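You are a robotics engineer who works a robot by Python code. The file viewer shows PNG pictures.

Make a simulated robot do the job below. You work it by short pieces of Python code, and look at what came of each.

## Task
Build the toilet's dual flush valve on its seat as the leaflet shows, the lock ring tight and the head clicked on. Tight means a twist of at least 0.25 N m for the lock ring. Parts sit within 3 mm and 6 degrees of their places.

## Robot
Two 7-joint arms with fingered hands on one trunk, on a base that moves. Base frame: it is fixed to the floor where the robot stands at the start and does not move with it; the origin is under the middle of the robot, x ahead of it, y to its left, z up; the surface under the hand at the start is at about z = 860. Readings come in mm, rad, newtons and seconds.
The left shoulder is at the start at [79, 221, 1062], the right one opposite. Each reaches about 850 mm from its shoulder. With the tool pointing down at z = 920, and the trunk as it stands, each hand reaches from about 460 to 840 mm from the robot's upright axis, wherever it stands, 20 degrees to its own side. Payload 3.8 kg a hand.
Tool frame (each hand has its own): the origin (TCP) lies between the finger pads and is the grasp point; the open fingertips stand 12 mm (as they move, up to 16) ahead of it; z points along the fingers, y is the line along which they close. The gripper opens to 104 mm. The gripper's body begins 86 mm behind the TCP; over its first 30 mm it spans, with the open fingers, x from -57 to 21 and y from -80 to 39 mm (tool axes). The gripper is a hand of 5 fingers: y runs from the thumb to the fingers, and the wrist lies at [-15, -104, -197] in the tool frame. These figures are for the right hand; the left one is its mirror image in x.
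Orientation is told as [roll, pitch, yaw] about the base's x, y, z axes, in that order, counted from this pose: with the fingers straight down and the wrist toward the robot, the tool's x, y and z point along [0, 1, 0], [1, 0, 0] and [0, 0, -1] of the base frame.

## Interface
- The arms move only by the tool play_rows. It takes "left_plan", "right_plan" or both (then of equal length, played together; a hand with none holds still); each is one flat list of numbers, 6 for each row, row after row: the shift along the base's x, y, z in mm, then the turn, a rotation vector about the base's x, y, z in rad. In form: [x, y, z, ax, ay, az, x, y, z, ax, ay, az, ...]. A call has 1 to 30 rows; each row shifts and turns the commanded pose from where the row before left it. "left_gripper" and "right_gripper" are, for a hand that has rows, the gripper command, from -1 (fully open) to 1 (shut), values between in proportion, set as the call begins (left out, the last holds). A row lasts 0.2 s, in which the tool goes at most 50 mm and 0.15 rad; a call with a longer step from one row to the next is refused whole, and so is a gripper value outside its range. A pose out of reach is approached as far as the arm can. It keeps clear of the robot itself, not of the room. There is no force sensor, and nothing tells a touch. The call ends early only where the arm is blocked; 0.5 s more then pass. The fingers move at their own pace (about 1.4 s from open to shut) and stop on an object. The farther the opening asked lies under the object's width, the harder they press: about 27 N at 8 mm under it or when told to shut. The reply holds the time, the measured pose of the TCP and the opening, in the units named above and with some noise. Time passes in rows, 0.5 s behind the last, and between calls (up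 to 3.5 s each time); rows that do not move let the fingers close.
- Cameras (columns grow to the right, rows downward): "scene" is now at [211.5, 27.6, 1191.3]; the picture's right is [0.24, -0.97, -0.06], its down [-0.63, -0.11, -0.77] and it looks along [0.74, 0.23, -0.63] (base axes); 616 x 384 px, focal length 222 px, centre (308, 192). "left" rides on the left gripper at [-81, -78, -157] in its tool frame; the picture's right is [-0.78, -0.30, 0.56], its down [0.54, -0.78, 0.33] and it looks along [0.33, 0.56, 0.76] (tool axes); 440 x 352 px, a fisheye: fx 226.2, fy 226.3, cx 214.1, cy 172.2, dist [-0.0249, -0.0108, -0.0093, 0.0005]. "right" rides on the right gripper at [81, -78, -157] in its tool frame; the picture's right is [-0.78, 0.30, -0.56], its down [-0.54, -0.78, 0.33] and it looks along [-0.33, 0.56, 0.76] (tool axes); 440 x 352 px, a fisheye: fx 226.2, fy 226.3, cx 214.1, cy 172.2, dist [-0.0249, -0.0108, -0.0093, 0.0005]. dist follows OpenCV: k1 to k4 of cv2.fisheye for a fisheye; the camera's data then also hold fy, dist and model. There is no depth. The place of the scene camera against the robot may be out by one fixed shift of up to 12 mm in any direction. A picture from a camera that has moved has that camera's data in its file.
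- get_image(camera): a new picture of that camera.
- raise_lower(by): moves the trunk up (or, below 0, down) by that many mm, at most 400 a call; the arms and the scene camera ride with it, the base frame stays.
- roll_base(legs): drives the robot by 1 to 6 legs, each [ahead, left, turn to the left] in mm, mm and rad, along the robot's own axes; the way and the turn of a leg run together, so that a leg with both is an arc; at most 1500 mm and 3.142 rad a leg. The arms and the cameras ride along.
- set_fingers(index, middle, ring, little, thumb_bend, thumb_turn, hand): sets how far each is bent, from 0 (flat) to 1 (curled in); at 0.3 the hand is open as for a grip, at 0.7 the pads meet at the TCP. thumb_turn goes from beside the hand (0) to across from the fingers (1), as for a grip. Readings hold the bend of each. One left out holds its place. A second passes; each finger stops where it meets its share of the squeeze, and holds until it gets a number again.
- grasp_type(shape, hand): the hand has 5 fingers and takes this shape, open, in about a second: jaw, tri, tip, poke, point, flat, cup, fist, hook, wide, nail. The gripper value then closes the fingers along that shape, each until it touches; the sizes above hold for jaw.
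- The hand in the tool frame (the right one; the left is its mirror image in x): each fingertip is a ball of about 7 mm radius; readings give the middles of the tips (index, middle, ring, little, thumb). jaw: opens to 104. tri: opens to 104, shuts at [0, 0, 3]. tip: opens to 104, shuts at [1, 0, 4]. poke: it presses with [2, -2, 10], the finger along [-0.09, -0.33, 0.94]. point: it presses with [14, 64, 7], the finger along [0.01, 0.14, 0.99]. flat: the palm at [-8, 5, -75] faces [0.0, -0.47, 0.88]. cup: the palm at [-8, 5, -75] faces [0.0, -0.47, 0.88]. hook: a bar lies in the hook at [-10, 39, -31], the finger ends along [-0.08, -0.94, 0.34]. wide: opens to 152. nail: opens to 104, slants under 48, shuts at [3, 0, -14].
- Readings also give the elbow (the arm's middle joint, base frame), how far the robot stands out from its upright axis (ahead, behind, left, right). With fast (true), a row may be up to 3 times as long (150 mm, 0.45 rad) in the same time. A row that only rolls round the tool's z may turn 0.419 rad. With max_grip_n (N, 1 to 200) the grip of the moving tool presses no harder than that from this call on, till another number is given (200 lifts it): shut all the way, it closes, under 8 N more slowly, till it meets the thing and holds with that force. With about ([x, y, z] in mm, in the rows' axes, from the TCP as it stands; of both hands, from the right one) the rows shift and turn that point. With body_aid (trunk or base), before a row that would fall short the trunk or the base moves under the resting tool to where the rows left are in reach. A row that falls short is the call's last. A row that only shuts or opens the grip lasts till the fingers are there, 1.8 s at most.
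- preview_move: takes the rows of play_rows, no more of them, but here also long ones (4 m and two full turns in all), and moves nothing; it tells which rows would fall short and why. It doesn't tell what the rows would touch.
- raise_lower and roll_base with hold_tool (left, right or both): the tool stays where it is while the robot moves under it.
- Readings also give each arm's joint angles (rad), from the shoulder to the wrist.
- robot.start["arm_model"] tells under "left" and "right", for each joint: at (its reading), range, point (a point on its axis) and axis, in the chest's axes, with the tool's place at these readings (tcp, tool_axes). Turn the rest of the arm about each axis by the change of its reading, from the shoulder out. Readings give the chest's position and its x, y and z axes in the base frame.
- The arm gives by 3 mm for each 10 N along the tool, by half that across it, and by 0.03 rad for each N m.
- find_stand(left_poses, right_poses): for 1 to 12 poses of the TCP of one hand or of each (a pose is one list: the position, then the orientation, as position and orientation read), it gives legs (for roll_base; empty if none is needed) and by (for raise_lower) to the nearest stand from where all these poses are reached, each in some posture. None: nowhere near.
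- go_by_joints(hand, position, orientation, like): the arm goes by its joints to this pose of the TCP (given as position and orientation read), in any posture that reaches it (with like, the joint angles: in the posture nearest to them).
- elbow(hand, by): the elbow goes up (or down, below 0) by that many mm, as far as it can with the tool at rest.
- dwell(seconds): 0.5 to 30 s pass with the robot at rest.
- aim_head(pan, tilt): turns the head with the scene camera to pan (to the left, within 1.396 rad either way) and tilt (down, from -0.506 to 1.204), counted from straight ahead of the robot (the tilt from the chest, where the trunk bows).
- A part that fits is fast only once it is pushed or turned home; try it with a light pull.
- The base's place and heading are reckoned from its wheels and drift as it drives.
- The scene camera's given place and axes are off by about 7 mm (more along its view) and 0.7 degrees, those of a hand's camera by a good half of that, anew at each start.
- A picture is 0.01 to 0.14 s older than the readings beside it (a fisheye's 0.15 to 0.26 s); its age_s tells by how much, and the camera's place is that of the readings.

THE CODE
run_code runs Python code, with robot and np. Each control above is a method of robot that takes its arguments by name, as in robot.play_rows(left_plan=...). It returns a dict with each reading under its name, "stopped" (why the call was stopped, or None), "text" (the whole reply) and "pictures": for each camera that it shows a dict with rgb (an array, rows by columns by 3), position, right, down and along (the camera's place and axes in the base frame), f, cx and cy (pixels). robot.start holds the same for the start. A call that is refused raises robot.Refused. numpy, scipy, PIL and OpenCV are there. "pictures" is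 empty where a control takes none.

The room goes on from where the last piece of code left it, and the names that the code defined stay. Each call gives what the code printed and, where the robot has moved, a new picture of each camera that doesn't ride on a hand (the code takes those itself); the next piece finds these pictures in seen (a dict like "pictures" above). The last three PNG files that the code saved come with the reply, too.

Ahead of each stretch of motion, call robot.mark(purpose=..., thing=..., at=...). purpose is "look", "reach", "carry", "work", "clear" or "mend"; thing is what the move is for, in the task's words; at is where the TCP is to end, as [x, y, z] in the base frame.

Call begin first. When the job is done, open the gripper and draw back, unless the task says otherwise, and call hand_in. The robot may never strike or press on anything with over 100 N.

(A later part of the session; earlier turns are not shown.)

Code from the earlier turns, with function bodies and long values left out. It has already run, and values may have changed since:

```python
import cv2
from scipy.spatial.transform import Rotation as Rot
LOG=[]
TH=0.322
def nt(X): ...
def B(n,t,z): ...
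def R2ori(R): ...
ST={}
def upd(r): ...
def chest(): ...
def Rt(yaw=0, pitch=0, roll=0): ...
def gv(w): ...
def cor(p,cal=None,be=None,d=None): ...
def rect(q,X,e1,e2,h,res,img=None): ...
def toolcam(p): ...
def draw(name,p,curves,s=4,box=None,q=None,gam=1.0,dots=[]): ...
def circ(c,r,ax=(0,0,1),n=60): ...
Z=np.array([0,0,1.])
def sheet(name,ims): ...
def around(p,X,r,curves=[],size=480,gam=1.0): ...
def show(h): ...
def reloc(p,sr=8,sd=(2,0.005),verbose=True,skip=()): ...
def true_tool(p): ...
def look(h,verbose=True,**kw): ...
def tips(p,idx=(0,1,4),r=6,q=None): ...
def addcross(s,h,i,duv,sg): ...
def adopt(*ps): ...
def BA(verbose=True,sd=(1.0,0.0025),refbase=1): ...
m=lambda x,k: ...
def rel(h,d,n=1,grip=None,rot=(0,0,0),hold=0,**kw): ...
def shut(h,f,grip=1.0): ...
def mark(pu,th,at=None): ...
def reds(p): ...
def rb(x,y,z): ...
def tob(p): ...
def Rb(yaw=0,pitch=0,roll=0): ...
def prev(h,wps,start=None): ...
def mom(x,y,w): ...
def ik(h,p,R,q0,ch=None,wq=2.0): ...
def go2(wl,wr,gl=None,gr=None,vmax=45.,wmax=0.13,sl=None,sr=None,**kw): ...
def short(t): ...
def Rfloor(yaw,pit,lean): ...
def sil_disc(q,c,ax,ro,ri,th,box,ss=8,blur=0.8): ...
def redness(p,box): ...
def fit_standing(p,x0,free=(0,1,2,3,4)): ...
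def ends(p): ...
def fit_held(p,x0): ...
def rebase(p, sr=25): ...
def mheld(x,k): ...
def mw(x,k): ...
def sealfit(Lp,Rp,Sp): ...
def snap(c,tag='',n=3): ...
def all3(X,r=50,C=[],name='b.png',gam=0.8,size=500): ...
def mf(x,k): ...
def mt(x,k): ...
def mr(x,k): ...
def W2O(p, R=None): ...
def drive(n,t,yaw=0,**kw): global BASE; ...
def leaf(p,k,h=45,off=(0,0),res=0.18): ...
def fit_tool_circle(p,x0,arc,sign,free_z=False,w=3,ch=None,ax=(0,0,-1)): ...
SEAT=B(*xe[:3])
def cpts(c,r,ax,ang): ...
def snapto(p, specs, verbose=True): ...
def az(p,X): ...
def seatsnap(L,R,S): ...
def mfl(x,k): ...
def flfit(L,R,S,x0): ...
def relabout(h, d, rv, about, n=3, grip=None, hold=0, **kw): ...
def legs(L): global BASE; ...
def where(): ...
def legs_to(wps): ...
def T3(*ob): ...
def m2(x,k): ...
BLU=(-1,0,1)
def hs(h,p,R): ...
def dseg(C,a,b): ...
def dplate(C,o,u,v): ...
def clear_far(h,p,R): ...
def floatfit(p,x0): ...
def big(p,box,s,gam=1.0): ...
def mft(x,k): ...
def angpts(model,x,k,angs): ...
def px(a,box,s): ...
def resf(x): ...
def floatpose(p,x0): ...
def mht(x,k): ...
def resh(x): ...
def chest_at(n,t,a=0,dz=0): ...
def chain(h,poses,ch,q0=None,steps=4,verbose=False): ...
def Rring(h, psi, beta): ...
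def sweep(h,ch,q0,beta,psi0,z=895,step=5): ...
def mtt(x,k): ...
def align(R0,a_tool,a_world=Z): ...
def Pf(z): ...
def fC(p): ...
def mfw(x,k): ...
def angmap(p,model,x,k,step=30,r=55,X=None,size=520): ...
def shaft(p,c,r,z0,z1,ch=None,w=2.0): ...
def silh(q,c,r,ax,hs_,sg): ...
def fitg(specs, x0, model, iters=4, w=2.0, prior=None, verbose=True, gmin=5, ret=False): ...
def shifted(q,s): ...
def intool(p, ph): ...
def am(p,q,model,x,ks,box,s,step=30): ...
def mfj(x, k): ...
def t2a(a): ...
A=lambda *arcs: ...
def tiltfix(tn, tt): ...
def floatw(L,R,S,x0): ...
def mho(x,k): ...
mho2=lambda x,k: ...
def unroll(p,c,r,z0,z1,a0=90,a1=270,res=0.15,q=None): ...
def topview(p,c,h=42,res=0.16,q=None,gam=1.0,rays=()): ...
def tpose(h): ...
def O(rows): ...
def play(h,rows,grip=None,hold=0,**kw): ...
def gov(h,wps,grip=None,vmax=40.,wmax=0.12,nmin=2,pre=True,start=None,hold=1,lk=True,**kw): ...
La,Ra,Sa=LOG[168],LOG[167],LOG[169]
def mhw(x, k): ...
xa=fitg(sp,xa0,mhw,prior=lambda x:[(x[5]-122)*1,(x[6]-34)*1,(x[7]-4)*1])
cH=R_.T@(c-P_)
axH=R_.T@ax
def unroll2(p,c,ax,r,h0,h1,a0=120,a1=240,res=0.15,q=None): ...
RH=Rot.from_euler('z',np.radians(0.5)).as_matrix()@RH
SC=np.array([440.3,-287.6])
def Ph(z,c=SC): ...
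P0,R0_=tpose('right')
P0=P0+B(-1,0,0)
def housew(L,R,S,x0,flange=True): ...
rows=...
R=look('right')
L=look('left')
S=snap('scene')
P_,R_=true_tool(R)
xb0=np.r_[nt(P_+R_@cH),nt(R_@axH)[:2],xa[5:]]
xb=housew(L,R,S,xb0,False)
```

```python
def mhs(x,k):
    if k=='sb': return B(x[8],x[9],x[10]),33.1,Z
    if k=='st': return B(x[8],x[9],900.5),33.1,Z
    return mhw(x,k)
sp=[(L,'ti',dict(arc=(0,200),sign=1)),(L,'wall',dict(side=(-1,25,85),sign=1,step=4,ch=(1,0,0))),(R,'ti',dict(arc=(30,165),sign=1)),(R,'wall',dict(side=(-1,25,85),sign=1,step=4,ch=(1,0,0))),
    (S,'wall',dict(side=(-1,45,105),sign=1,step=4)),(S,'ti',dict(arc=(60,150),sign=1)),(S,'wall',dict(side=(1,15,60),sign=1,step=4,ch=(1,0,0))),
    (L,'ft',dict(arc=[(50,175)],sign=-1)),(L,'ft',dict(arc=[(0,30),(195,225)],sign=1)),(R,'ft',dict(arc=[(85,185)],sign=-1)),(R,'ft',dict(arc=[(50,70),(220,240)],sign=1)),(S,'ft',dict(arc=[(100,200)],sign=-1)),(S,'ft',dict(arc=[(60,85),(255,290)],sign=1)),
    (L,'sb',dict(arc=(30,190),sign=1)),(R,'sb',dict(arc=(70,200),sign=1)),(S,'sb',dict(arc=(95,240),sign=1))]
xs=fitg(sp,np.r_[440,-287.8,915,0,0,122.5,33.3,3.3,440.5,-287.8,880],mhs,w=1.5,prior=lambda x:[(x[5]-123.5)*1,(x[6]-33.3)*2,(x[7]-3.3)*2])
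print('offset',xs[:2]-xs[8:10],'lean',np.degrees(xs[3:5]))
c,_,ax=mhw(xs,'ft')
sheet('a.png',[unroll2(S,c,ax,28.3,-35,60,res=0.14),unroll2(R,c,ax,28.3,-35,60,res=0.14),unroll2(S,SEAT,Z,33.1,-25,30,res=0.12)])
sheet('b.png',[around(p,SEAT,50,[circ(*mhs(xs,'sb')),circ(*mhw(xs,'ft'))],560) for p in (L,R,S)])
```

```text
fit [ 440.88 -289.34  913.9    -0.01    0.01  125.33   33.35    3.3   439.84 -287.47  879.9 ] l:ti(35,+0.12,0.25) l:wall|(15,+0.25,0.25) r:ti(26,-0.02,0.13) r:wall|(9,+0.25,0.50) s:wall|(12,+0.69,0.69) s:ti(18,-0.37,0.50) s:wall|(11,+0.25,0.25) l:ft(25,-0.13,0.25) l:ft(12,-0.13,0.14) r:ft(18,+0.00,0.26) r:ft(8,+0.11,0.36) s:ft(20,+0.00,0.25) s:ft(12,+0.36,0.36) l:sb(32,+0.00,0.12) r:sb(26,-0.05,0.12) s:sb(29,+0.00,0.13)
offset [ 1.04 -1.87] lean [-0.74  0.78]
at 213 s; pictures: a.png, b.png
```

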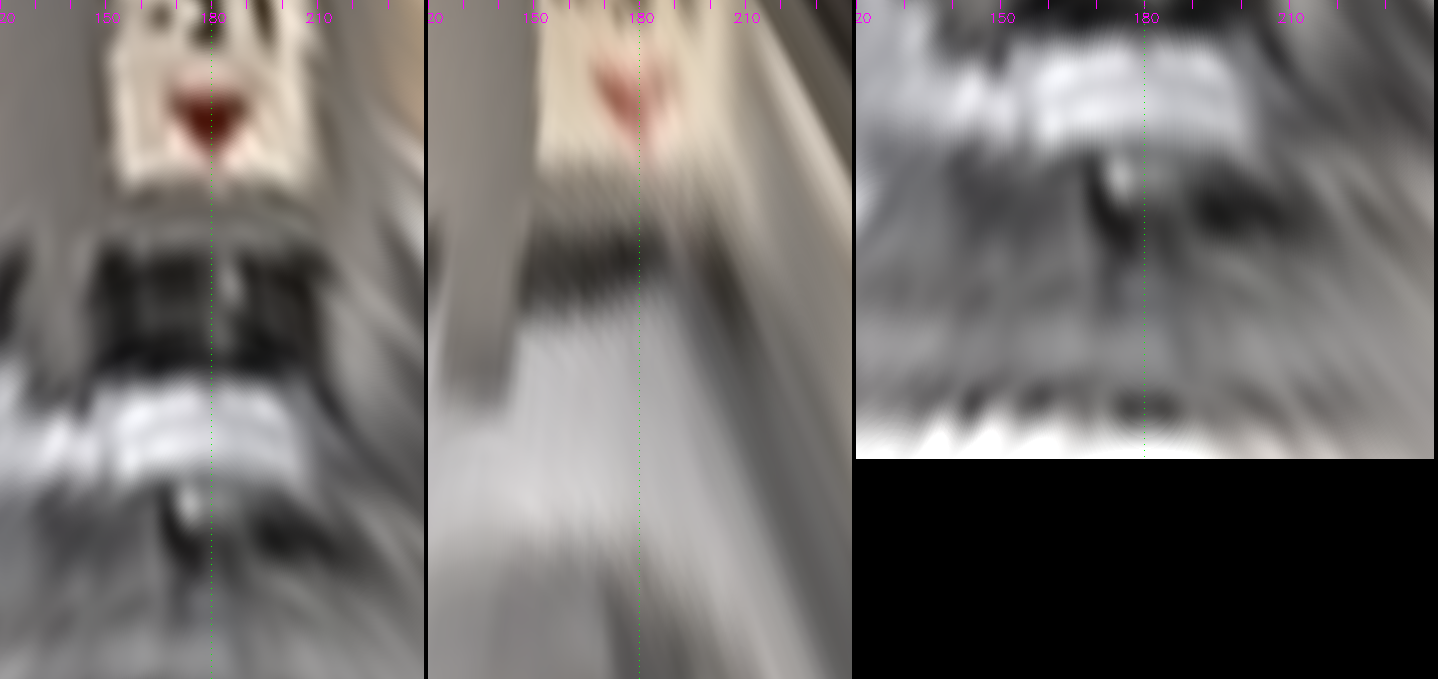

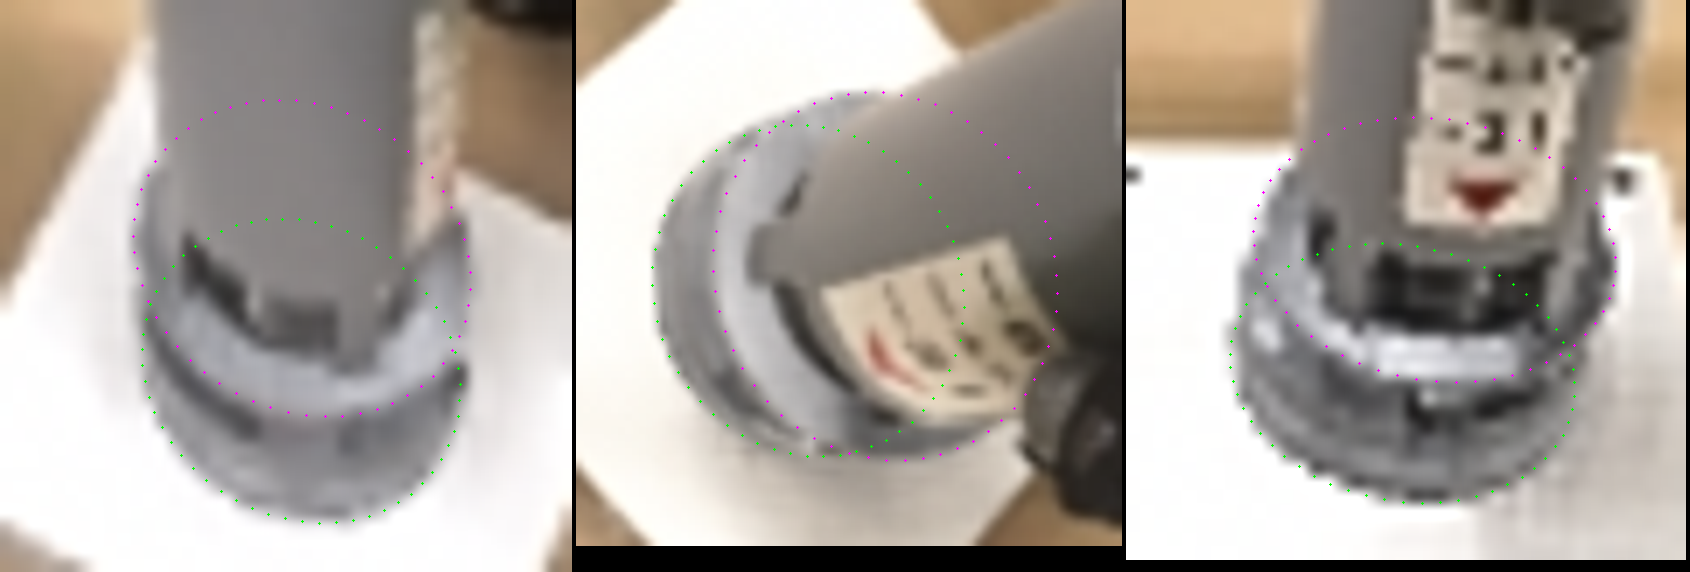

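```python
P_,R_=true_tool(R);c=B(*xs[:3]);rv=tiltfix(-0.4,0.4);ab=c-P_
d0=B(-0.6,1.3,-2)+ab-Rot.from_rotvec(rv).apply(ab)
rows=[np.r_[d0,rv]]+[np.r_[0,0,-z,0,0,0] for z in (3,3,2.5,2)]
play('right',rows,hold=1)
R=look('right');L=look('left');S=snap('scene');reloc(S);print(ST['right_opening'],ST['right_fingertips'])
def houseseat(L,R,S,z=904,top=True):
    sp=[(L,'ti',dict(arc=(0,200),sign=1)),(L,'wall',dict(side=(-1,25,85),sign=1,step=4,ch=(1,0,0))),(R,'ti',dict(arc=(30,165),sign=1)),(R,'wall',dict(side=(-1,25,85),sign=1,step=4,ch=(1,0,0))),
    (S,'wall',dict(side=(-1,45,105),sign=1,step=4)),(S,'ti',dict(arc=(60,150),sign=1)),(S,'wall',dict(side=(1,15,60),sign=1,step=4,ch=(1,0,0))),
    (L,'ft',dict(arc=[(50,175)],sign=-1)),(L,'ft',dict(arc=[(0,30),(195,225)],sign=1)),(R,'ft',dict(arc=[(85,185)],sign=-1)),(R,'ft',dict(arc=[(50,70),(220,240)],sign=1)),(S,'ft',dict(arc=[(100,200)],sign=-1)),(S,'ft',dict(arc=[(60,85),(255,290)],sign=1)),
    (L,'sb',dict(arc=(30,190),sign=1)),(R,'sb',dict(arc=(70,200),sign=1)),(S,'sb',dict(arc=(95,240),sign=1))]
    xs=fitg(sp,np.r_[440,-287.8,z,0,0,124,33.3,3.3,440,-287.6,880],mhs,w=1.5,prior=lambda x:[(x[5]-123.5)*1,(x[6]-33.3)*2,(x[7]-3.3)*2])
    print('offset',xs[:2]-xs[8:10],'lean',np.degrees(xs[3:5]),'top',nt(mhw(xs,'to')[0]));return xs
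xs=houseseat(L,R,S)
sheet('b.png',[around(p,SEAT,50,[circ(*mhs(xs,'sb')),circ(*mhw(xs,'ft'))],560) for p in (L,R,S)])
```

```text
reloc 179 right 18 / 18 med 0.06 d ntz [ 0.46 -0.59 -0.94] mrad [ 1.05 -0.07 -0.47]
  true right [ 441.   -284.36 1001.34] rpy [-0.65 -0.76 20.38]
reloc 180 left 22 / 22 med 0.1 d ntz [-0.22  1.54 -0.63] mrad [-0.72  1.94 -1.46]
  true left [ 432.58   41.82 1208.54] rpy [  0.1    0.21 -24.36]
reloc 181 scene 20 / 20 med 0.09 d ntz [-0.56  1.02 -0.1 ] mrad [-1.3  -0.69 -1.27]
45.4 [[5.9, 28.8, 4.3], [-10.2, 29.5, 4.7], [-28.4, 22.3, 0.3], [-42.2, 27.0, -11.7], [-0.2, -33.6, 2.2]]
 fit [ 440.79 -288.31  906.23   -0.      0.    123.17   33.11    3.3   440.02 -287.63  879.68] l:ti(38,-0.13,0.13) l:wall|(14,+0.38,0.38) r:ti(27,-0.00,0.13) r:wall|(9,+0.50,0.50) s:wall|(15,+0.50,0.50) s:ti(17,+0.12,0.12) s:wall|(11,+0.37,0.37) l:ft(15,-0.00,0.12) l:ft(12,-0.05,0.13) r:ft(16,+0.07,0.25) r:ft(8,-0.10,0.24) s:ft(19,-0.00,0.01) s:ft(12,+0.07,0.07) l:sb(32,+0.00,0.12) r:sb(26,+0.00,0.13) s:sb(29,+0.00,0.13)
offset [ 0.77 -0.68] lean [-0.07  0.18] top [ 440.64 -287.93 1029.4 ]
at 214 s; pictures: scene, b.png
```

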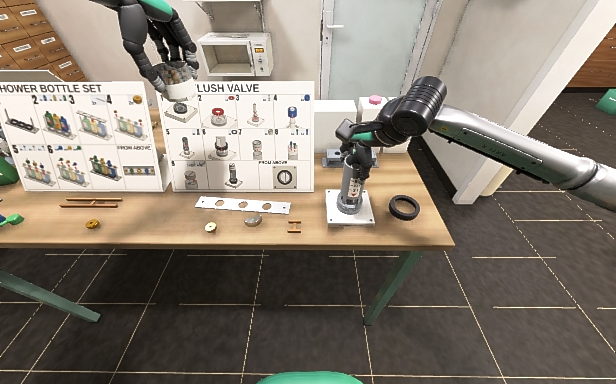

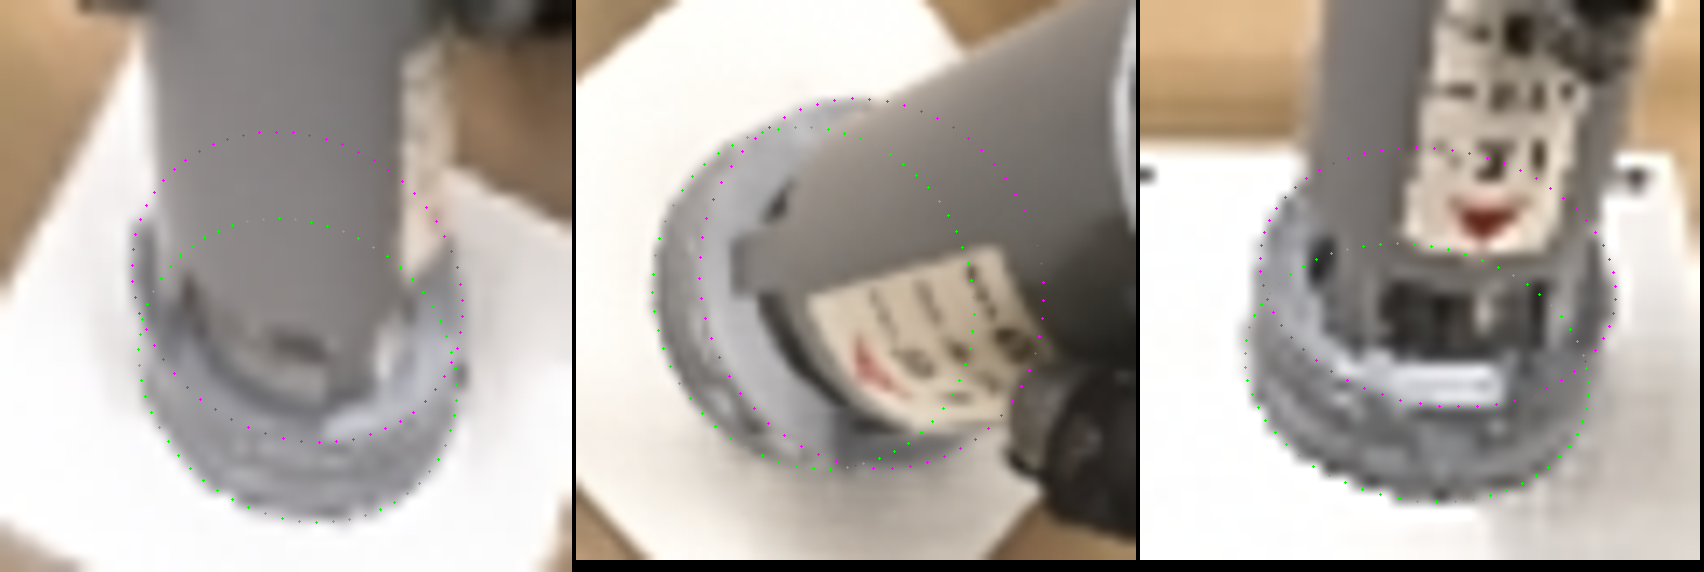

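```python
mark('work','housing',B(441,-284,999))
Rp,Lp,Sp=R,L,S
play('right',[np.r_[B(-0.3,0.3,-1.5),0,0,0],np.r_[0,0,-1.5,0,0,0]],hold=1)
R=look('right');L=look('left');S=snap('scene');reloc(S);print(ST['right_opening'],ST['right_fingertips'])
xs=houseseat(L,R,S)
def flow(p0,p1,X,r=14):
    # shift of the patch round X between two pictures, in mm along the picture's axes, in world-fixed rectified views
    q0,q1=cor(p0),cor(p1);d=X-q0['position'];d/=np.linalg.norm(d);u=np.cross(d,Z);u/=np.linalg.norm(u);v=np.cross(d,u)
    a=rect(q0,X,u,v,r,0.2,img=p0['f32'].mean(2).astype(np.float32));b=rect(q1,X,u,v,r+6,0.2,img=p1['f32'].mean(2).astype(np.float32))
    m=cv2.matchTemplate(b,a,cv2.TM_CCOEFF_NORMED);j,i=np.unravel_index(m.argmax(),m.shape);return 'right %.1f, up %.1f (ncc %.2f)'%((i-30)*0.2,(j-30)*0.2/v[2],m.max())
lab=B(440-28,-287.7,945)
print('scene label',flow(Sp,S,lab),'| left window',flow(Lp,L,B(440,-260,925)),'| left top',flow(Lp,L,B(440,-262,1028)))
sheet('b.png',[around(p,SEAT,50,[circ(*mhs(xs,'sb')),circ(*mhw(xs,'ft'))],560) for p in (L,R,S)])
```

```text
reloc 182 right 18 / 18 med 0.08 d ntz [-0.7  -0.45  0.93] mrad [ 2.3   0.38 -1.73]
  true right [ 440.79 -283.71 1000.8 ] rpy [-0.67 -0.88 20.3 ]
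reloc 183 left 21 / 21 med 0.08 d ntz [-0.25  0.36 -1.31] mrad [-0.47  0.41 -1.4 ]
  true left [ 431.82   41.8  1208.57] rpy [  0.14   0.16 -24.36]
reloc 184 scene 20 / 20 med 0.08 d ntz [-0.15  0.59  0.28] mrad [-0.75  0.23 -0.91]
45.4 [[5.9, 28.8, 4.3], [-10.6, 28.3, 3.5], [-28.4, 22.3, 0.3], [-42.2, 27.0, -11.7], [-0.2, -33.6, 2.2]]
 fit [ 440.63 -288.1   906.3    -0.      0.    122.97   33.16    3.3   440.08 -287.44  879.54] l:ti(37,-0.02,0.13) l:wall|(15,+0.24,0.36) r:ti(27,-0.01,0.14) r:wall|(8,+0.37,0.37) s:wall|(15,+0.50,0.50) s:ti(17,+0.24,0.24) s:wall|(11,+0.38,0.38) l:ft(17,-0.01,0.13) l:ft(12,-0.00,0.13) r:ft(15,+0.13,0.24) r:ft(8,-0.12,0.24) s:ft(19,+0.12,0.12) s:ft(12,+0.13,0.13) l:sb(32,-0.00,0.12) r:sb(26,-0.02,0.13) s:sb(29,-0.01,0.23)
offset [ 0.56 -0.66] lean [-0.11  0.2 ] top [ 440.4  -287.67 1029.27]
scene label right 0.0, up -0.0 (ncc 1.00) | left window right -0.2, up -0.4 (ncc 0.95) | left top right 0.2, up -0.3 (ncc 0.99)
at 215 s; pictures: scene, b.png
```

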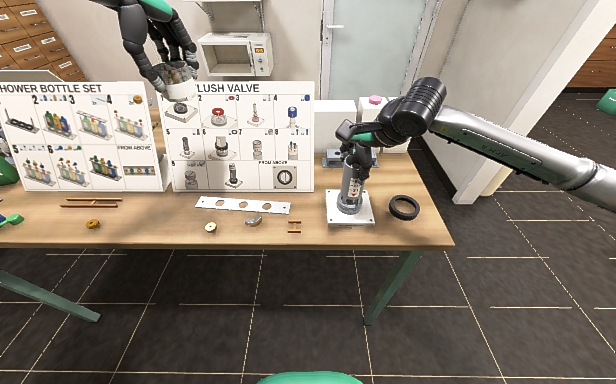

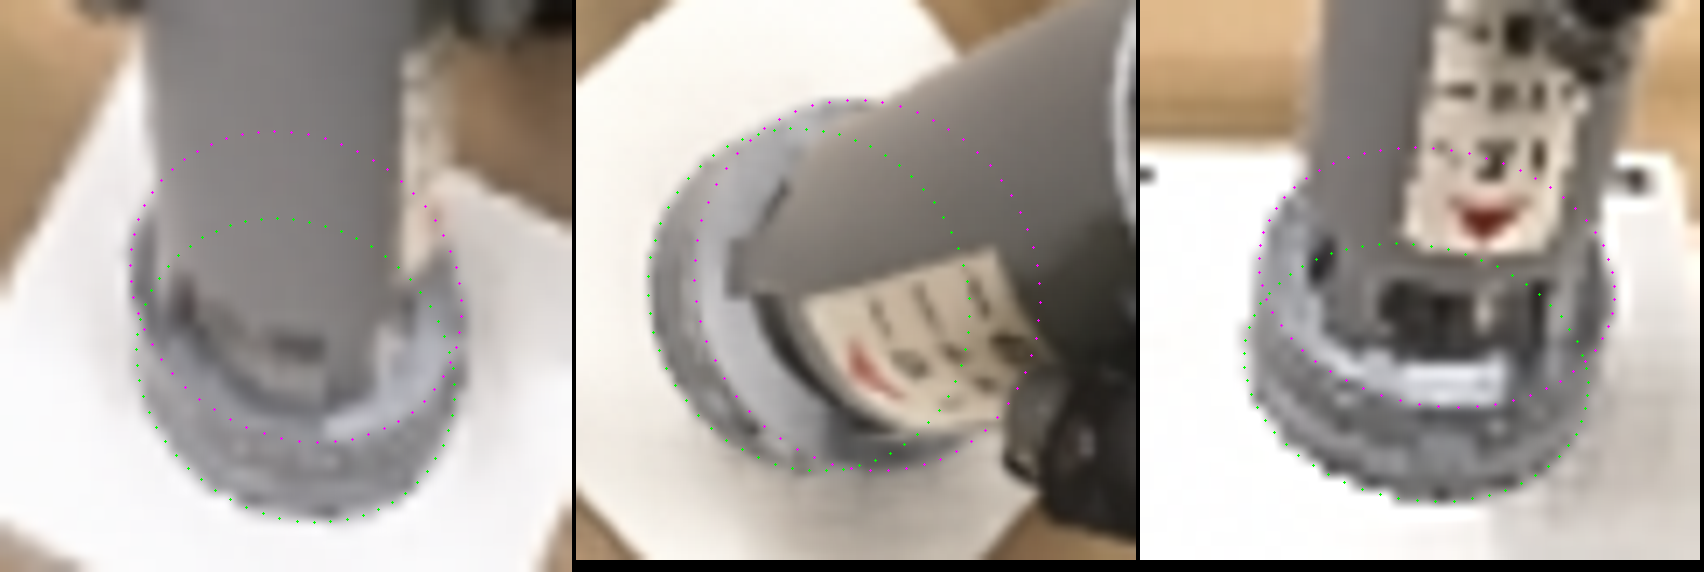

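```python
S8=snap('scene',n=10);reloc(S8);L8=snap('left',n=10);reloc(L8)
def unz(p,r=33.1,a0=120,a1=240,z0=872,z1=925,res=0.12,c=None,gam=1.):
    im=unroll2(p,(B(440.2,-287.6,0) if c is None else c),Z,r,z0,z1,a0,a1,res);im=(255*(im/255.)**gam).astype(np.uint8)
    for z in range(int(np.ceil(z0/5))*5,int(z1),5):
        v=int((z1-z)/res);cv2.line(im,(0,v),(10,v),(255,0,255),1);cv2.putText(im,str(z),(12,v+4),0,0.4,(255,0,255),1)
        if z==900: im[v,::8]=(0,255,0)
    return im
sheet('a.png',[unz(p) for p in (LOG[175],LOG[178],S8)])
sheet('b.png',[unz(p,a0=50,a1=170) for p in (LOG[174],LOG[177],L8)])
```

```text
reloc 185 scene 20 / 20 med 0.08 d ntz [-0.15  0.58  0.27] mrad [-0.74  0.23 -0.9 ]
reloc 186 left 21 / 21 med 0.08 d ntz [-0.27  0.36 -1.31] mrad [-0.47  0.39 -1.37]
at 215 s; pictures: a.png, b.png
```

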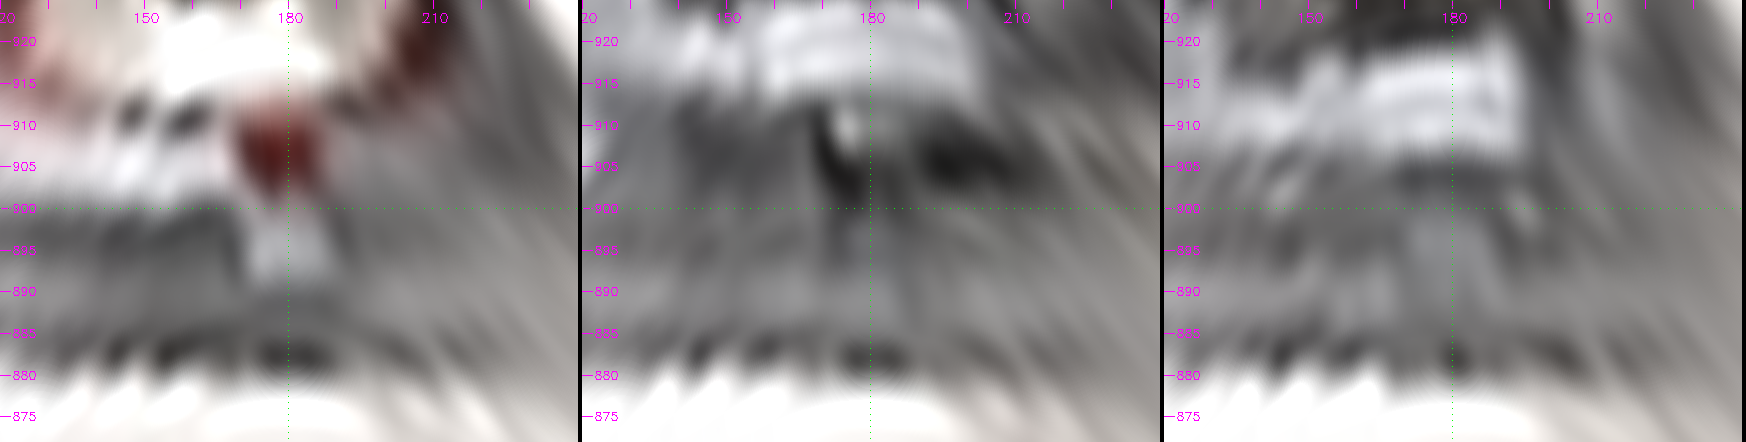

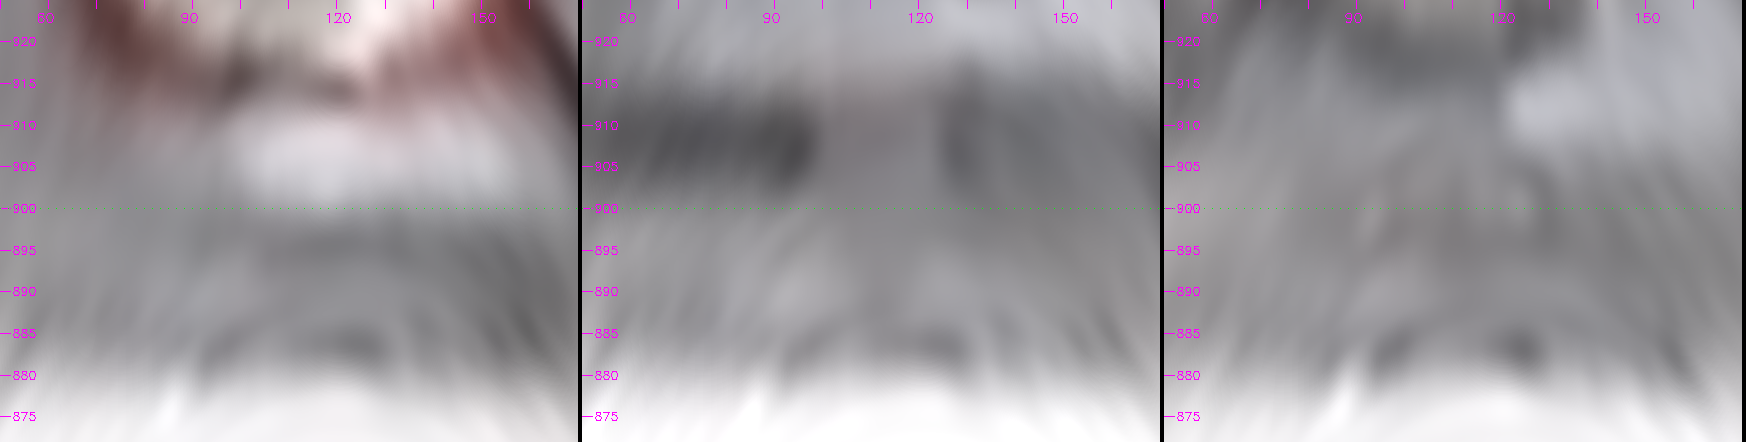

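```python
P_,R_=true_tool(R);ab=B(440.4,-287.8,P_[2])-P_
def twist(a,d=(0,0,0),n=2):
    rv=Z*np.radians(a);dd=np.array(d)+ab-Rot.from_rotvec(rv).apply(ab);return [np.r_[dd/n,rv/n]]*n
S0_,L0_=S8,L8
play('right',twist(5,B(-0.4,0.4,2.5)),hold=2)
R=look('right');L=look('left');S=snap('scene');reloc(S);print(ST['right_opening'],ST['right_fingertips'])
print('scene label',flow(S0_,S,lab),'| left window',flow(L0_,L,B(440,-260,925)),'| left top',flow(L0_,L,B(440,-262,1028)))
sheet('a.png',[unz(p,z1=960,res=0.16) for p in (S0_,S)]+[around(R,SEAT,50,[],500)])
```

```text
reloc 187 right 19 / 19 med 0.08 d ntz [-1.71 -0.81 -2.  ] mrad [ 2.3  -2.   -2.48]
  true right [ 439.98 -283.23 1000.6 ] rpy [-0.63 -0.93 24.93]
reloc 188 left 22 / 22 med 0.09 d ntz [-0.05  1.89  0.43] mrad [-1.    0.25 -1.42]
  true left [ 432.51   42.08 1208.53] rpy [  0.07   0.22 -24.4 ]
reloc 189 scene 21 / 21 med 0.08 d ntz [-0.31  0.93 -0.03] mrad [-1.18 -0.35 -1.13]
45.8 [[5.9, 28.8, 4.3], [-10.6, 28.3, 3.5], [-28.4, 22.3, 0.3], [-42.2, 27.0, -11.7], [-0.2, -33.6, 2.2]]
scene label right 0.8, up -0.3 (ncc 0.94) | left window right 1.0, up -0.7 (ncc 0.91) | left top right 0.2, up -0.3 (ncc 0.97)
at 216 s; pictures: scene, a.png
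```

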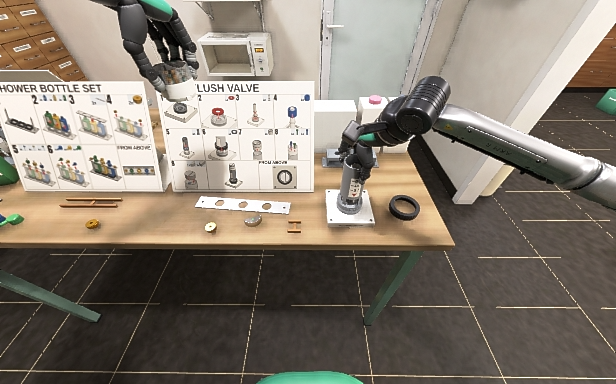

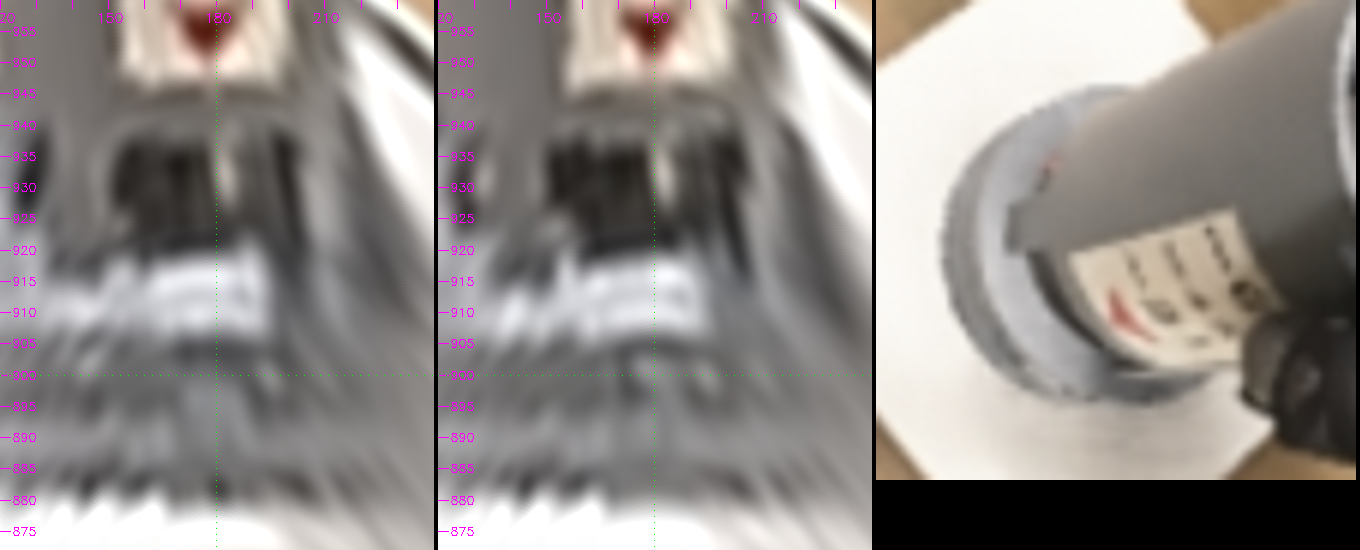

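```python
S1_,L1_=S,L
play('right',twist(-9,n=2),hold=2)
R=look('right');L=look('left');S=snap('scene');reloc(S);print(ST['right_opening'],ST['right_fingertips'])
print('scene label',flow(S0_,S,lab),'| left window',flow(L0_,L,B(440,-260,925)),'| left top',flow(L0_,L,B(440,-262,1028)))
xs=houseseat(L,R,S)
sheet('a.png',[unz(p,z1=960,res=0.16) for p in (S1_,S)]+[around(R,SEAT,50,[],500)])
```

```text
reloc 190 right 19 / 19 med 0.09 d ntz [ 0.19 -2.68  0.37] mrad [5.86 4.89 5.19]
  true right [ 440.38 -283.35 1000.98] rpy [-0.53 -0.76 16.68]
reloc 191 left 21 / 22 med 0.08 d ntz [-0.05  2.04  0.01] mrad [-1.24 -0.35 -0.52]
  true left [ 432.42   42.33 1208.29] rpy [  0.08   0.17 -24.35]
reloc 192 scene 21 / 21 med 0.08 d ntz [0.06 0.99 0.41] mrad [-1.23  0.46 -1.12]
45.4 [[5.9, 28.8, 4.3], [-11.2, 29.9, 3.1], [-28.4, 22.3, 0.3], [-42.6, 26.5, -11.8], [-1.5, -34.2, 2.8]]
scene label right 0.0, up -0.3 (ncc 0.98) | left window right 0.2, up 0.7 (ncc 0.91) | left top right -0.2, up 0.3 (ncc 0.96)
 fit [ 440.1  -288.52  906.54   -0.      0.    123.01   33.05    3.3   440.16 -287.78  879.39] l:ti(36,-0.12,0.23) l:wall|(14,+0.26,0.26) r:ti(27,-0.01,0.13) r:wall|(9,+0.51,0.51) s:wall|(14,+0.50,0.50) s:ti(17,+0.13,0.13) s:wall|(11,+0.37,0.37) l:ft(15,-0.00,0.12) l:ft(12,-0.01,0.06) r:ft(17,-0.00,0.13) r:ft(8,+0.00,0.36) s:ft(18,+0.01,0.13) s:ft(12,+0.12,0.12) l:sb(32,-0.01,0.01) r:sb(26,+0.01,0.12) s:sb(29,-0.01,0.13)
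offset [-0.06 -0.75] lean [-0.03  0.23] top [ 440.03 -288.03 1029.54]
at 216 s; pictures: scene, a.png
```

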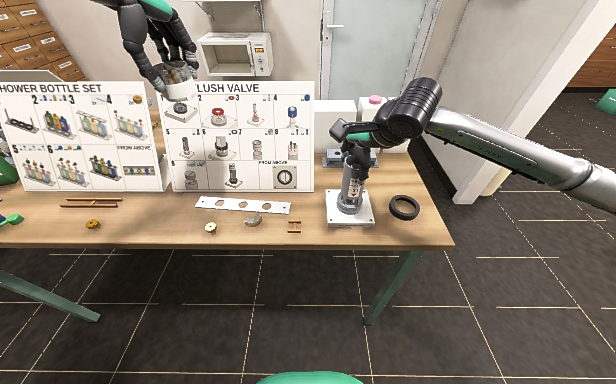

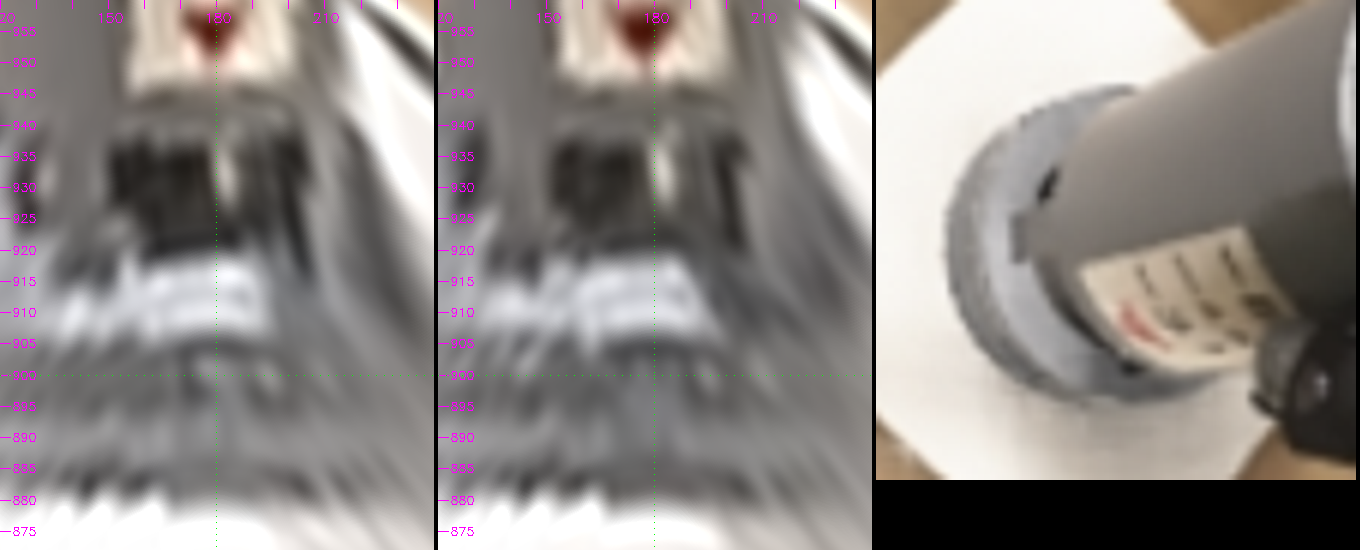

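```python
RING=B(442,-440.6,868.5)
o=chain('right',[(B(440,-290,1062),Rt(17)),(B(440,-400,1100),Rring('right',85,22)),(RING+[0,0,240],Rring('right',85,42))],chest(),verbose=True)
o2=chain('right',[(RING+[0,0,80],Rring('right',85,42)),(RING,Rring('right',85,42)),(RING+[0,0,185],Rring('right',95,42)),(B(440,-288,1055),Rring('right',110,42)),(B(440,-288,900),Rring('right',110,42))],chest_at(*where(),dz=-160),q0=o[-1][3],verbose=True)
print(np.degrees(Rot.from_matrix(Rring('right',85,42)@Rt(17).T).magnitude()),np.degrees(R2ori(Rring('right',85,42))-[0,0,TH]))
for i,p in enumerate(LOG):
    if p['cam']=='right' and p['rd'].get('right_shape') in('tip','tri','nail') and i%4==0: print(i,p['rd']['right_shape'],p['rd']['right_opening'],p['rd']['right_fingertips'],p['rd']['right_bend'])
for i,p in enumerate(LOG):
    if p['cam']=='left' and p['rd'].get('left_shape') in('tip','nail'): print(i,p['rd']['left_shape'],p['rd']['left_opening'],p['rd']['left_fingertips'],p['rd']['left_bend'])
```

```text
[ 440. -290. 1062.] (np.float64(0.0), np.float64(0.51), 4) [ 1.28  0.83 -1.07  2.01 -2.14  1.41 -2.39] elb [ 170. -597. 1163.]
[ 440. -400. 1100.] (np.float64(0.0), np.float64(0.47), 4) [ 1.14  1.24 -0.86  2.05 -1.86  1.16 -2.18] elb [  73. -666. 1187.]
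[ 442. -441. 1108.] (np.float64(0.0), np.float64(0.55), 7) [ 0.97  1.46 -0.81  1.94 -1.37  0.78 -2.45] elb [  17. -684. 1208.]
base [ -83.98 -176.77] 1.09
[ 442. -441.  948.] (np.float64(0.0), np.float64(0.55), 7) [ 0.99  1.41 -0.81  1.87 -1.4   0.8  -2.45] elb [  18. -683. 1041.]
[ 442. -441.  868.] (np.float64(0.0), np.float64(0.46), 7) [ 0.86  1.4  -0.9   1.85 -1.41  0.61 -2.54] elb [  15. -682. 1028.]
[ 442. -441. 1054.] (np.float64(0.0), np.float64(0.41), 7) [ 1.25  1.23 -0.73  1.65 -1.28  1.19 -2.6 ] elb [  66. -666. 1042.]
[ 440. -288. 1055.] (np.float64(0.0), np.float64(0.46), 7) [ 1.36  0.9  -0.83  1.65 -1.37  1.22 -2.54] elb [ 147. -611. 1031.]
[ 440. -288.  900.] (np.float64(0.0), np.float64(0.29), 7) [ 1.05  0.97 -0.9   1.73 -1.42  0.94 -2.71] elb [ 113. -625.  979.]
47.18133580577804 [42.  0. -5.]
12 tri 66.0 [[9.0, 39.2, 3.4], [-9.3, 38.7, 3.5], [-24.8, -7.1, -56.1], [-35.5, -8.1, -62.5], [0.4, -38.4, 3.1]] [0.45, 0.46, 0.96, 0.97, 0.45, 1.0]
52 tri 78.8 [[9.3, 47.1, 4.5], [-8.7, 46.8, 4.7], [-25.2, -6.5, -57.1], [-36.0, -6.8, -62.2], [-0.2, -48.3, 3.7]] [0.39, 0.39, 0.95, 0.96, 0.4, 0.98]
64 tri 78.8 [[9.3, 47.1, 4.5], [-8.7, 46.8, 4.7], [-25.2, -6.5, -57.1], [-36.0, -6.8, -62.2], [-0.2, -48.3, 3.7]] [0.39, 0.39, 0.95, 0.96, 0.4, 0.98]
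84 tri 49.5 [[9.5, 31.7, 4.5], [-9.3, 31.2, 4.2], [-24.4, -6.9, -54.8], [-37.1, -7.4, -62.8], [-0.4, -32.9, 3.2]] [0.51, 0.52, 0.95, 0.96, 0.51, 1.0]
96 tri 14.2 [[9.1, 13.0, 3.7], [-7.7, 13.8, 5.8], [-24.4, -4.0, -65.2], [-38.0, -6.2, -71.9], [-0.4, -17.3, 2.4]] [0.65, 0.65, 1.0, 1.0, 0.62, 1.0]
at 216 s; pictures: none, as the robot has not moved
```

```python
mark('clear','housing',B(440,-290,1062))
P_,R_=true_tool(R)
play('right',[np.zeros(6)],grip=gv(80))
mark('reach','lock ring',RING+[0,0,3])
R=gov('right',[(P_+[0,0,45],R_),(B(440,-305,1075),Rt(14,0,4)),(B(441,-390,1100),Rring('right',88,25)),(RING+[0,0,235],Rring('right',85,42))],hold=0,lk=False)
upd(robot.grasp_type(shape='tip',hand='right'))
R=look('right');L=look('left');S=snap('scene');reloc(S);print(ST['right_opening'],ST['right_fingertips'],ST['right_bend'])
xs=houseseat(L,R,S) if 0 else xs
P_,R_=true_tool(R)
sheet('a.png',[around(p,P_+R_@np.array([-10,0,-45]),100,[],560,0.6) for p in (L,R,S)])
sheet('b.png',[around(p,B(440,-288,960),100,[circ(*mhw(xs,'to')),circ(*mhw(xs,'ft'))],560) for p in (L,R,S)])
```

```text
right open 80.9 q [0.916, 1.414, -0.756, 1.871, -1.403, 0.796, -2.459] t 220.4
reloc 193 right 18 / 19 med 0.11 d ntz [-0.54  0.15  1.07] mrad [-0.45  3.51  0.5 ]
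  true right [ 441.16 -442.97 1100.41] rpy [41.46  0.51 -5.19]
reloc 194 left 22 / 22 med 0.07 d ntz [-1.25  0.82 -0.79] mrad [-0.15 -0.92 -0.37]
  true left [ 432.91   41.82 1208.11] rpy [  0.11   0.19 -24.36]
reloc 195 scene 22 / 22 med 0.07 d ntz [-0.45 -0.39 -0.48] mrad [ 0.27 -0.93  0.57]
96.1 [[-0.7, 54.4, 2.8], [-9.0, -3.5, -45.8], [-25.0, -7.3, -49.2], [-35.6, -9.0, -57.0], [0.1, -59.3, 1.3]] [0.32, 0.92, 0.92, 0.93, 0.07, 1.0]
at 221 s; pictures: scene, a.png, b.png
```

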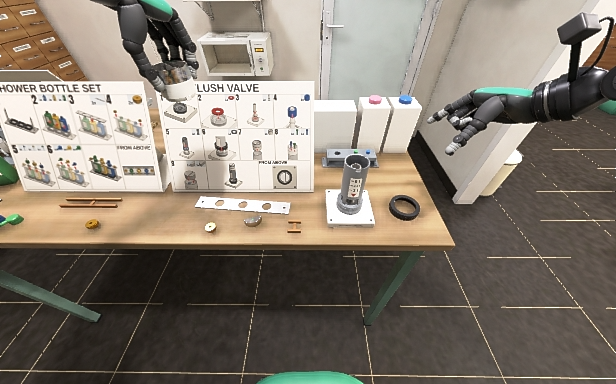

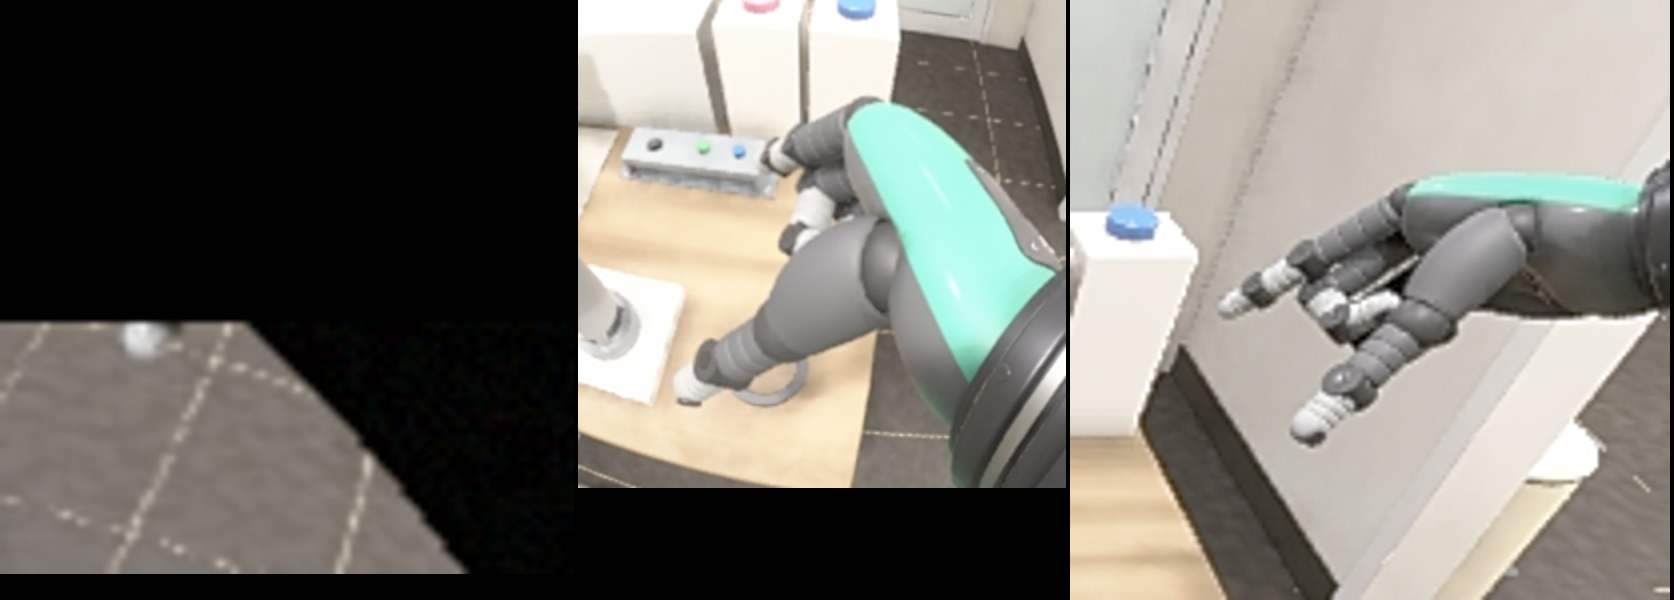

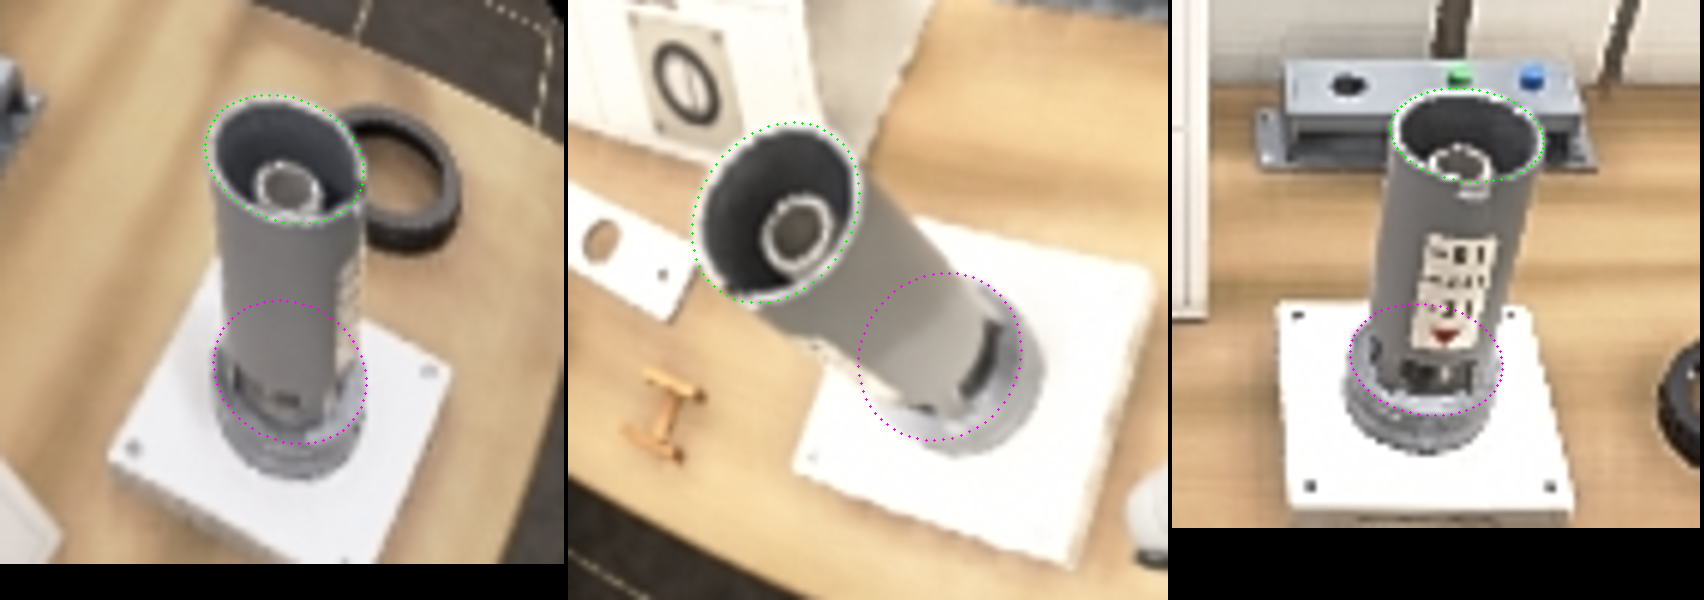

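```python
qS_=intool(S,R);qR_=toolcam(R)
def gridimg(p,box,s,gam=0.6,step=10,q=None,curves=[]):
    im=draw(None,p,curves,s,box,q,gam)
    for u in range(int(np.ceil(box[0]/step))*step,box[2],step):
        x=int((u-box[0]+.5)*s);cv2.line(im,(x,0),(x,6),(255,0,255),1);cv2.putText(im,str(u),(x-12,18),0,0.38,(255,0,255),1)
    for v in range(int(np.ceil(box[1]/step))*step,box[3],step):
        y=int((v-box[1]+.5)*s);cv2.line(im,(0,y),(6,y),(255,0,255),1);cv2.putText(im,str(v),(8,y+4),0,0.38,(255,0,255),1)
    return im
T=np.array(ST['right_fingertips'])
sheet('a.png',[gridimg(R,(180,120,290,260),6,q=qR_,curves=[circ(t,7,t-qR_['position'],24) for t in T]),gridimg(S,(420,80,510,165),10,q=qS_,curves=[circ(t,7,t-qS_['position'],24) for t in T])])
```

```text
at 221 s; pictures: a.png
```

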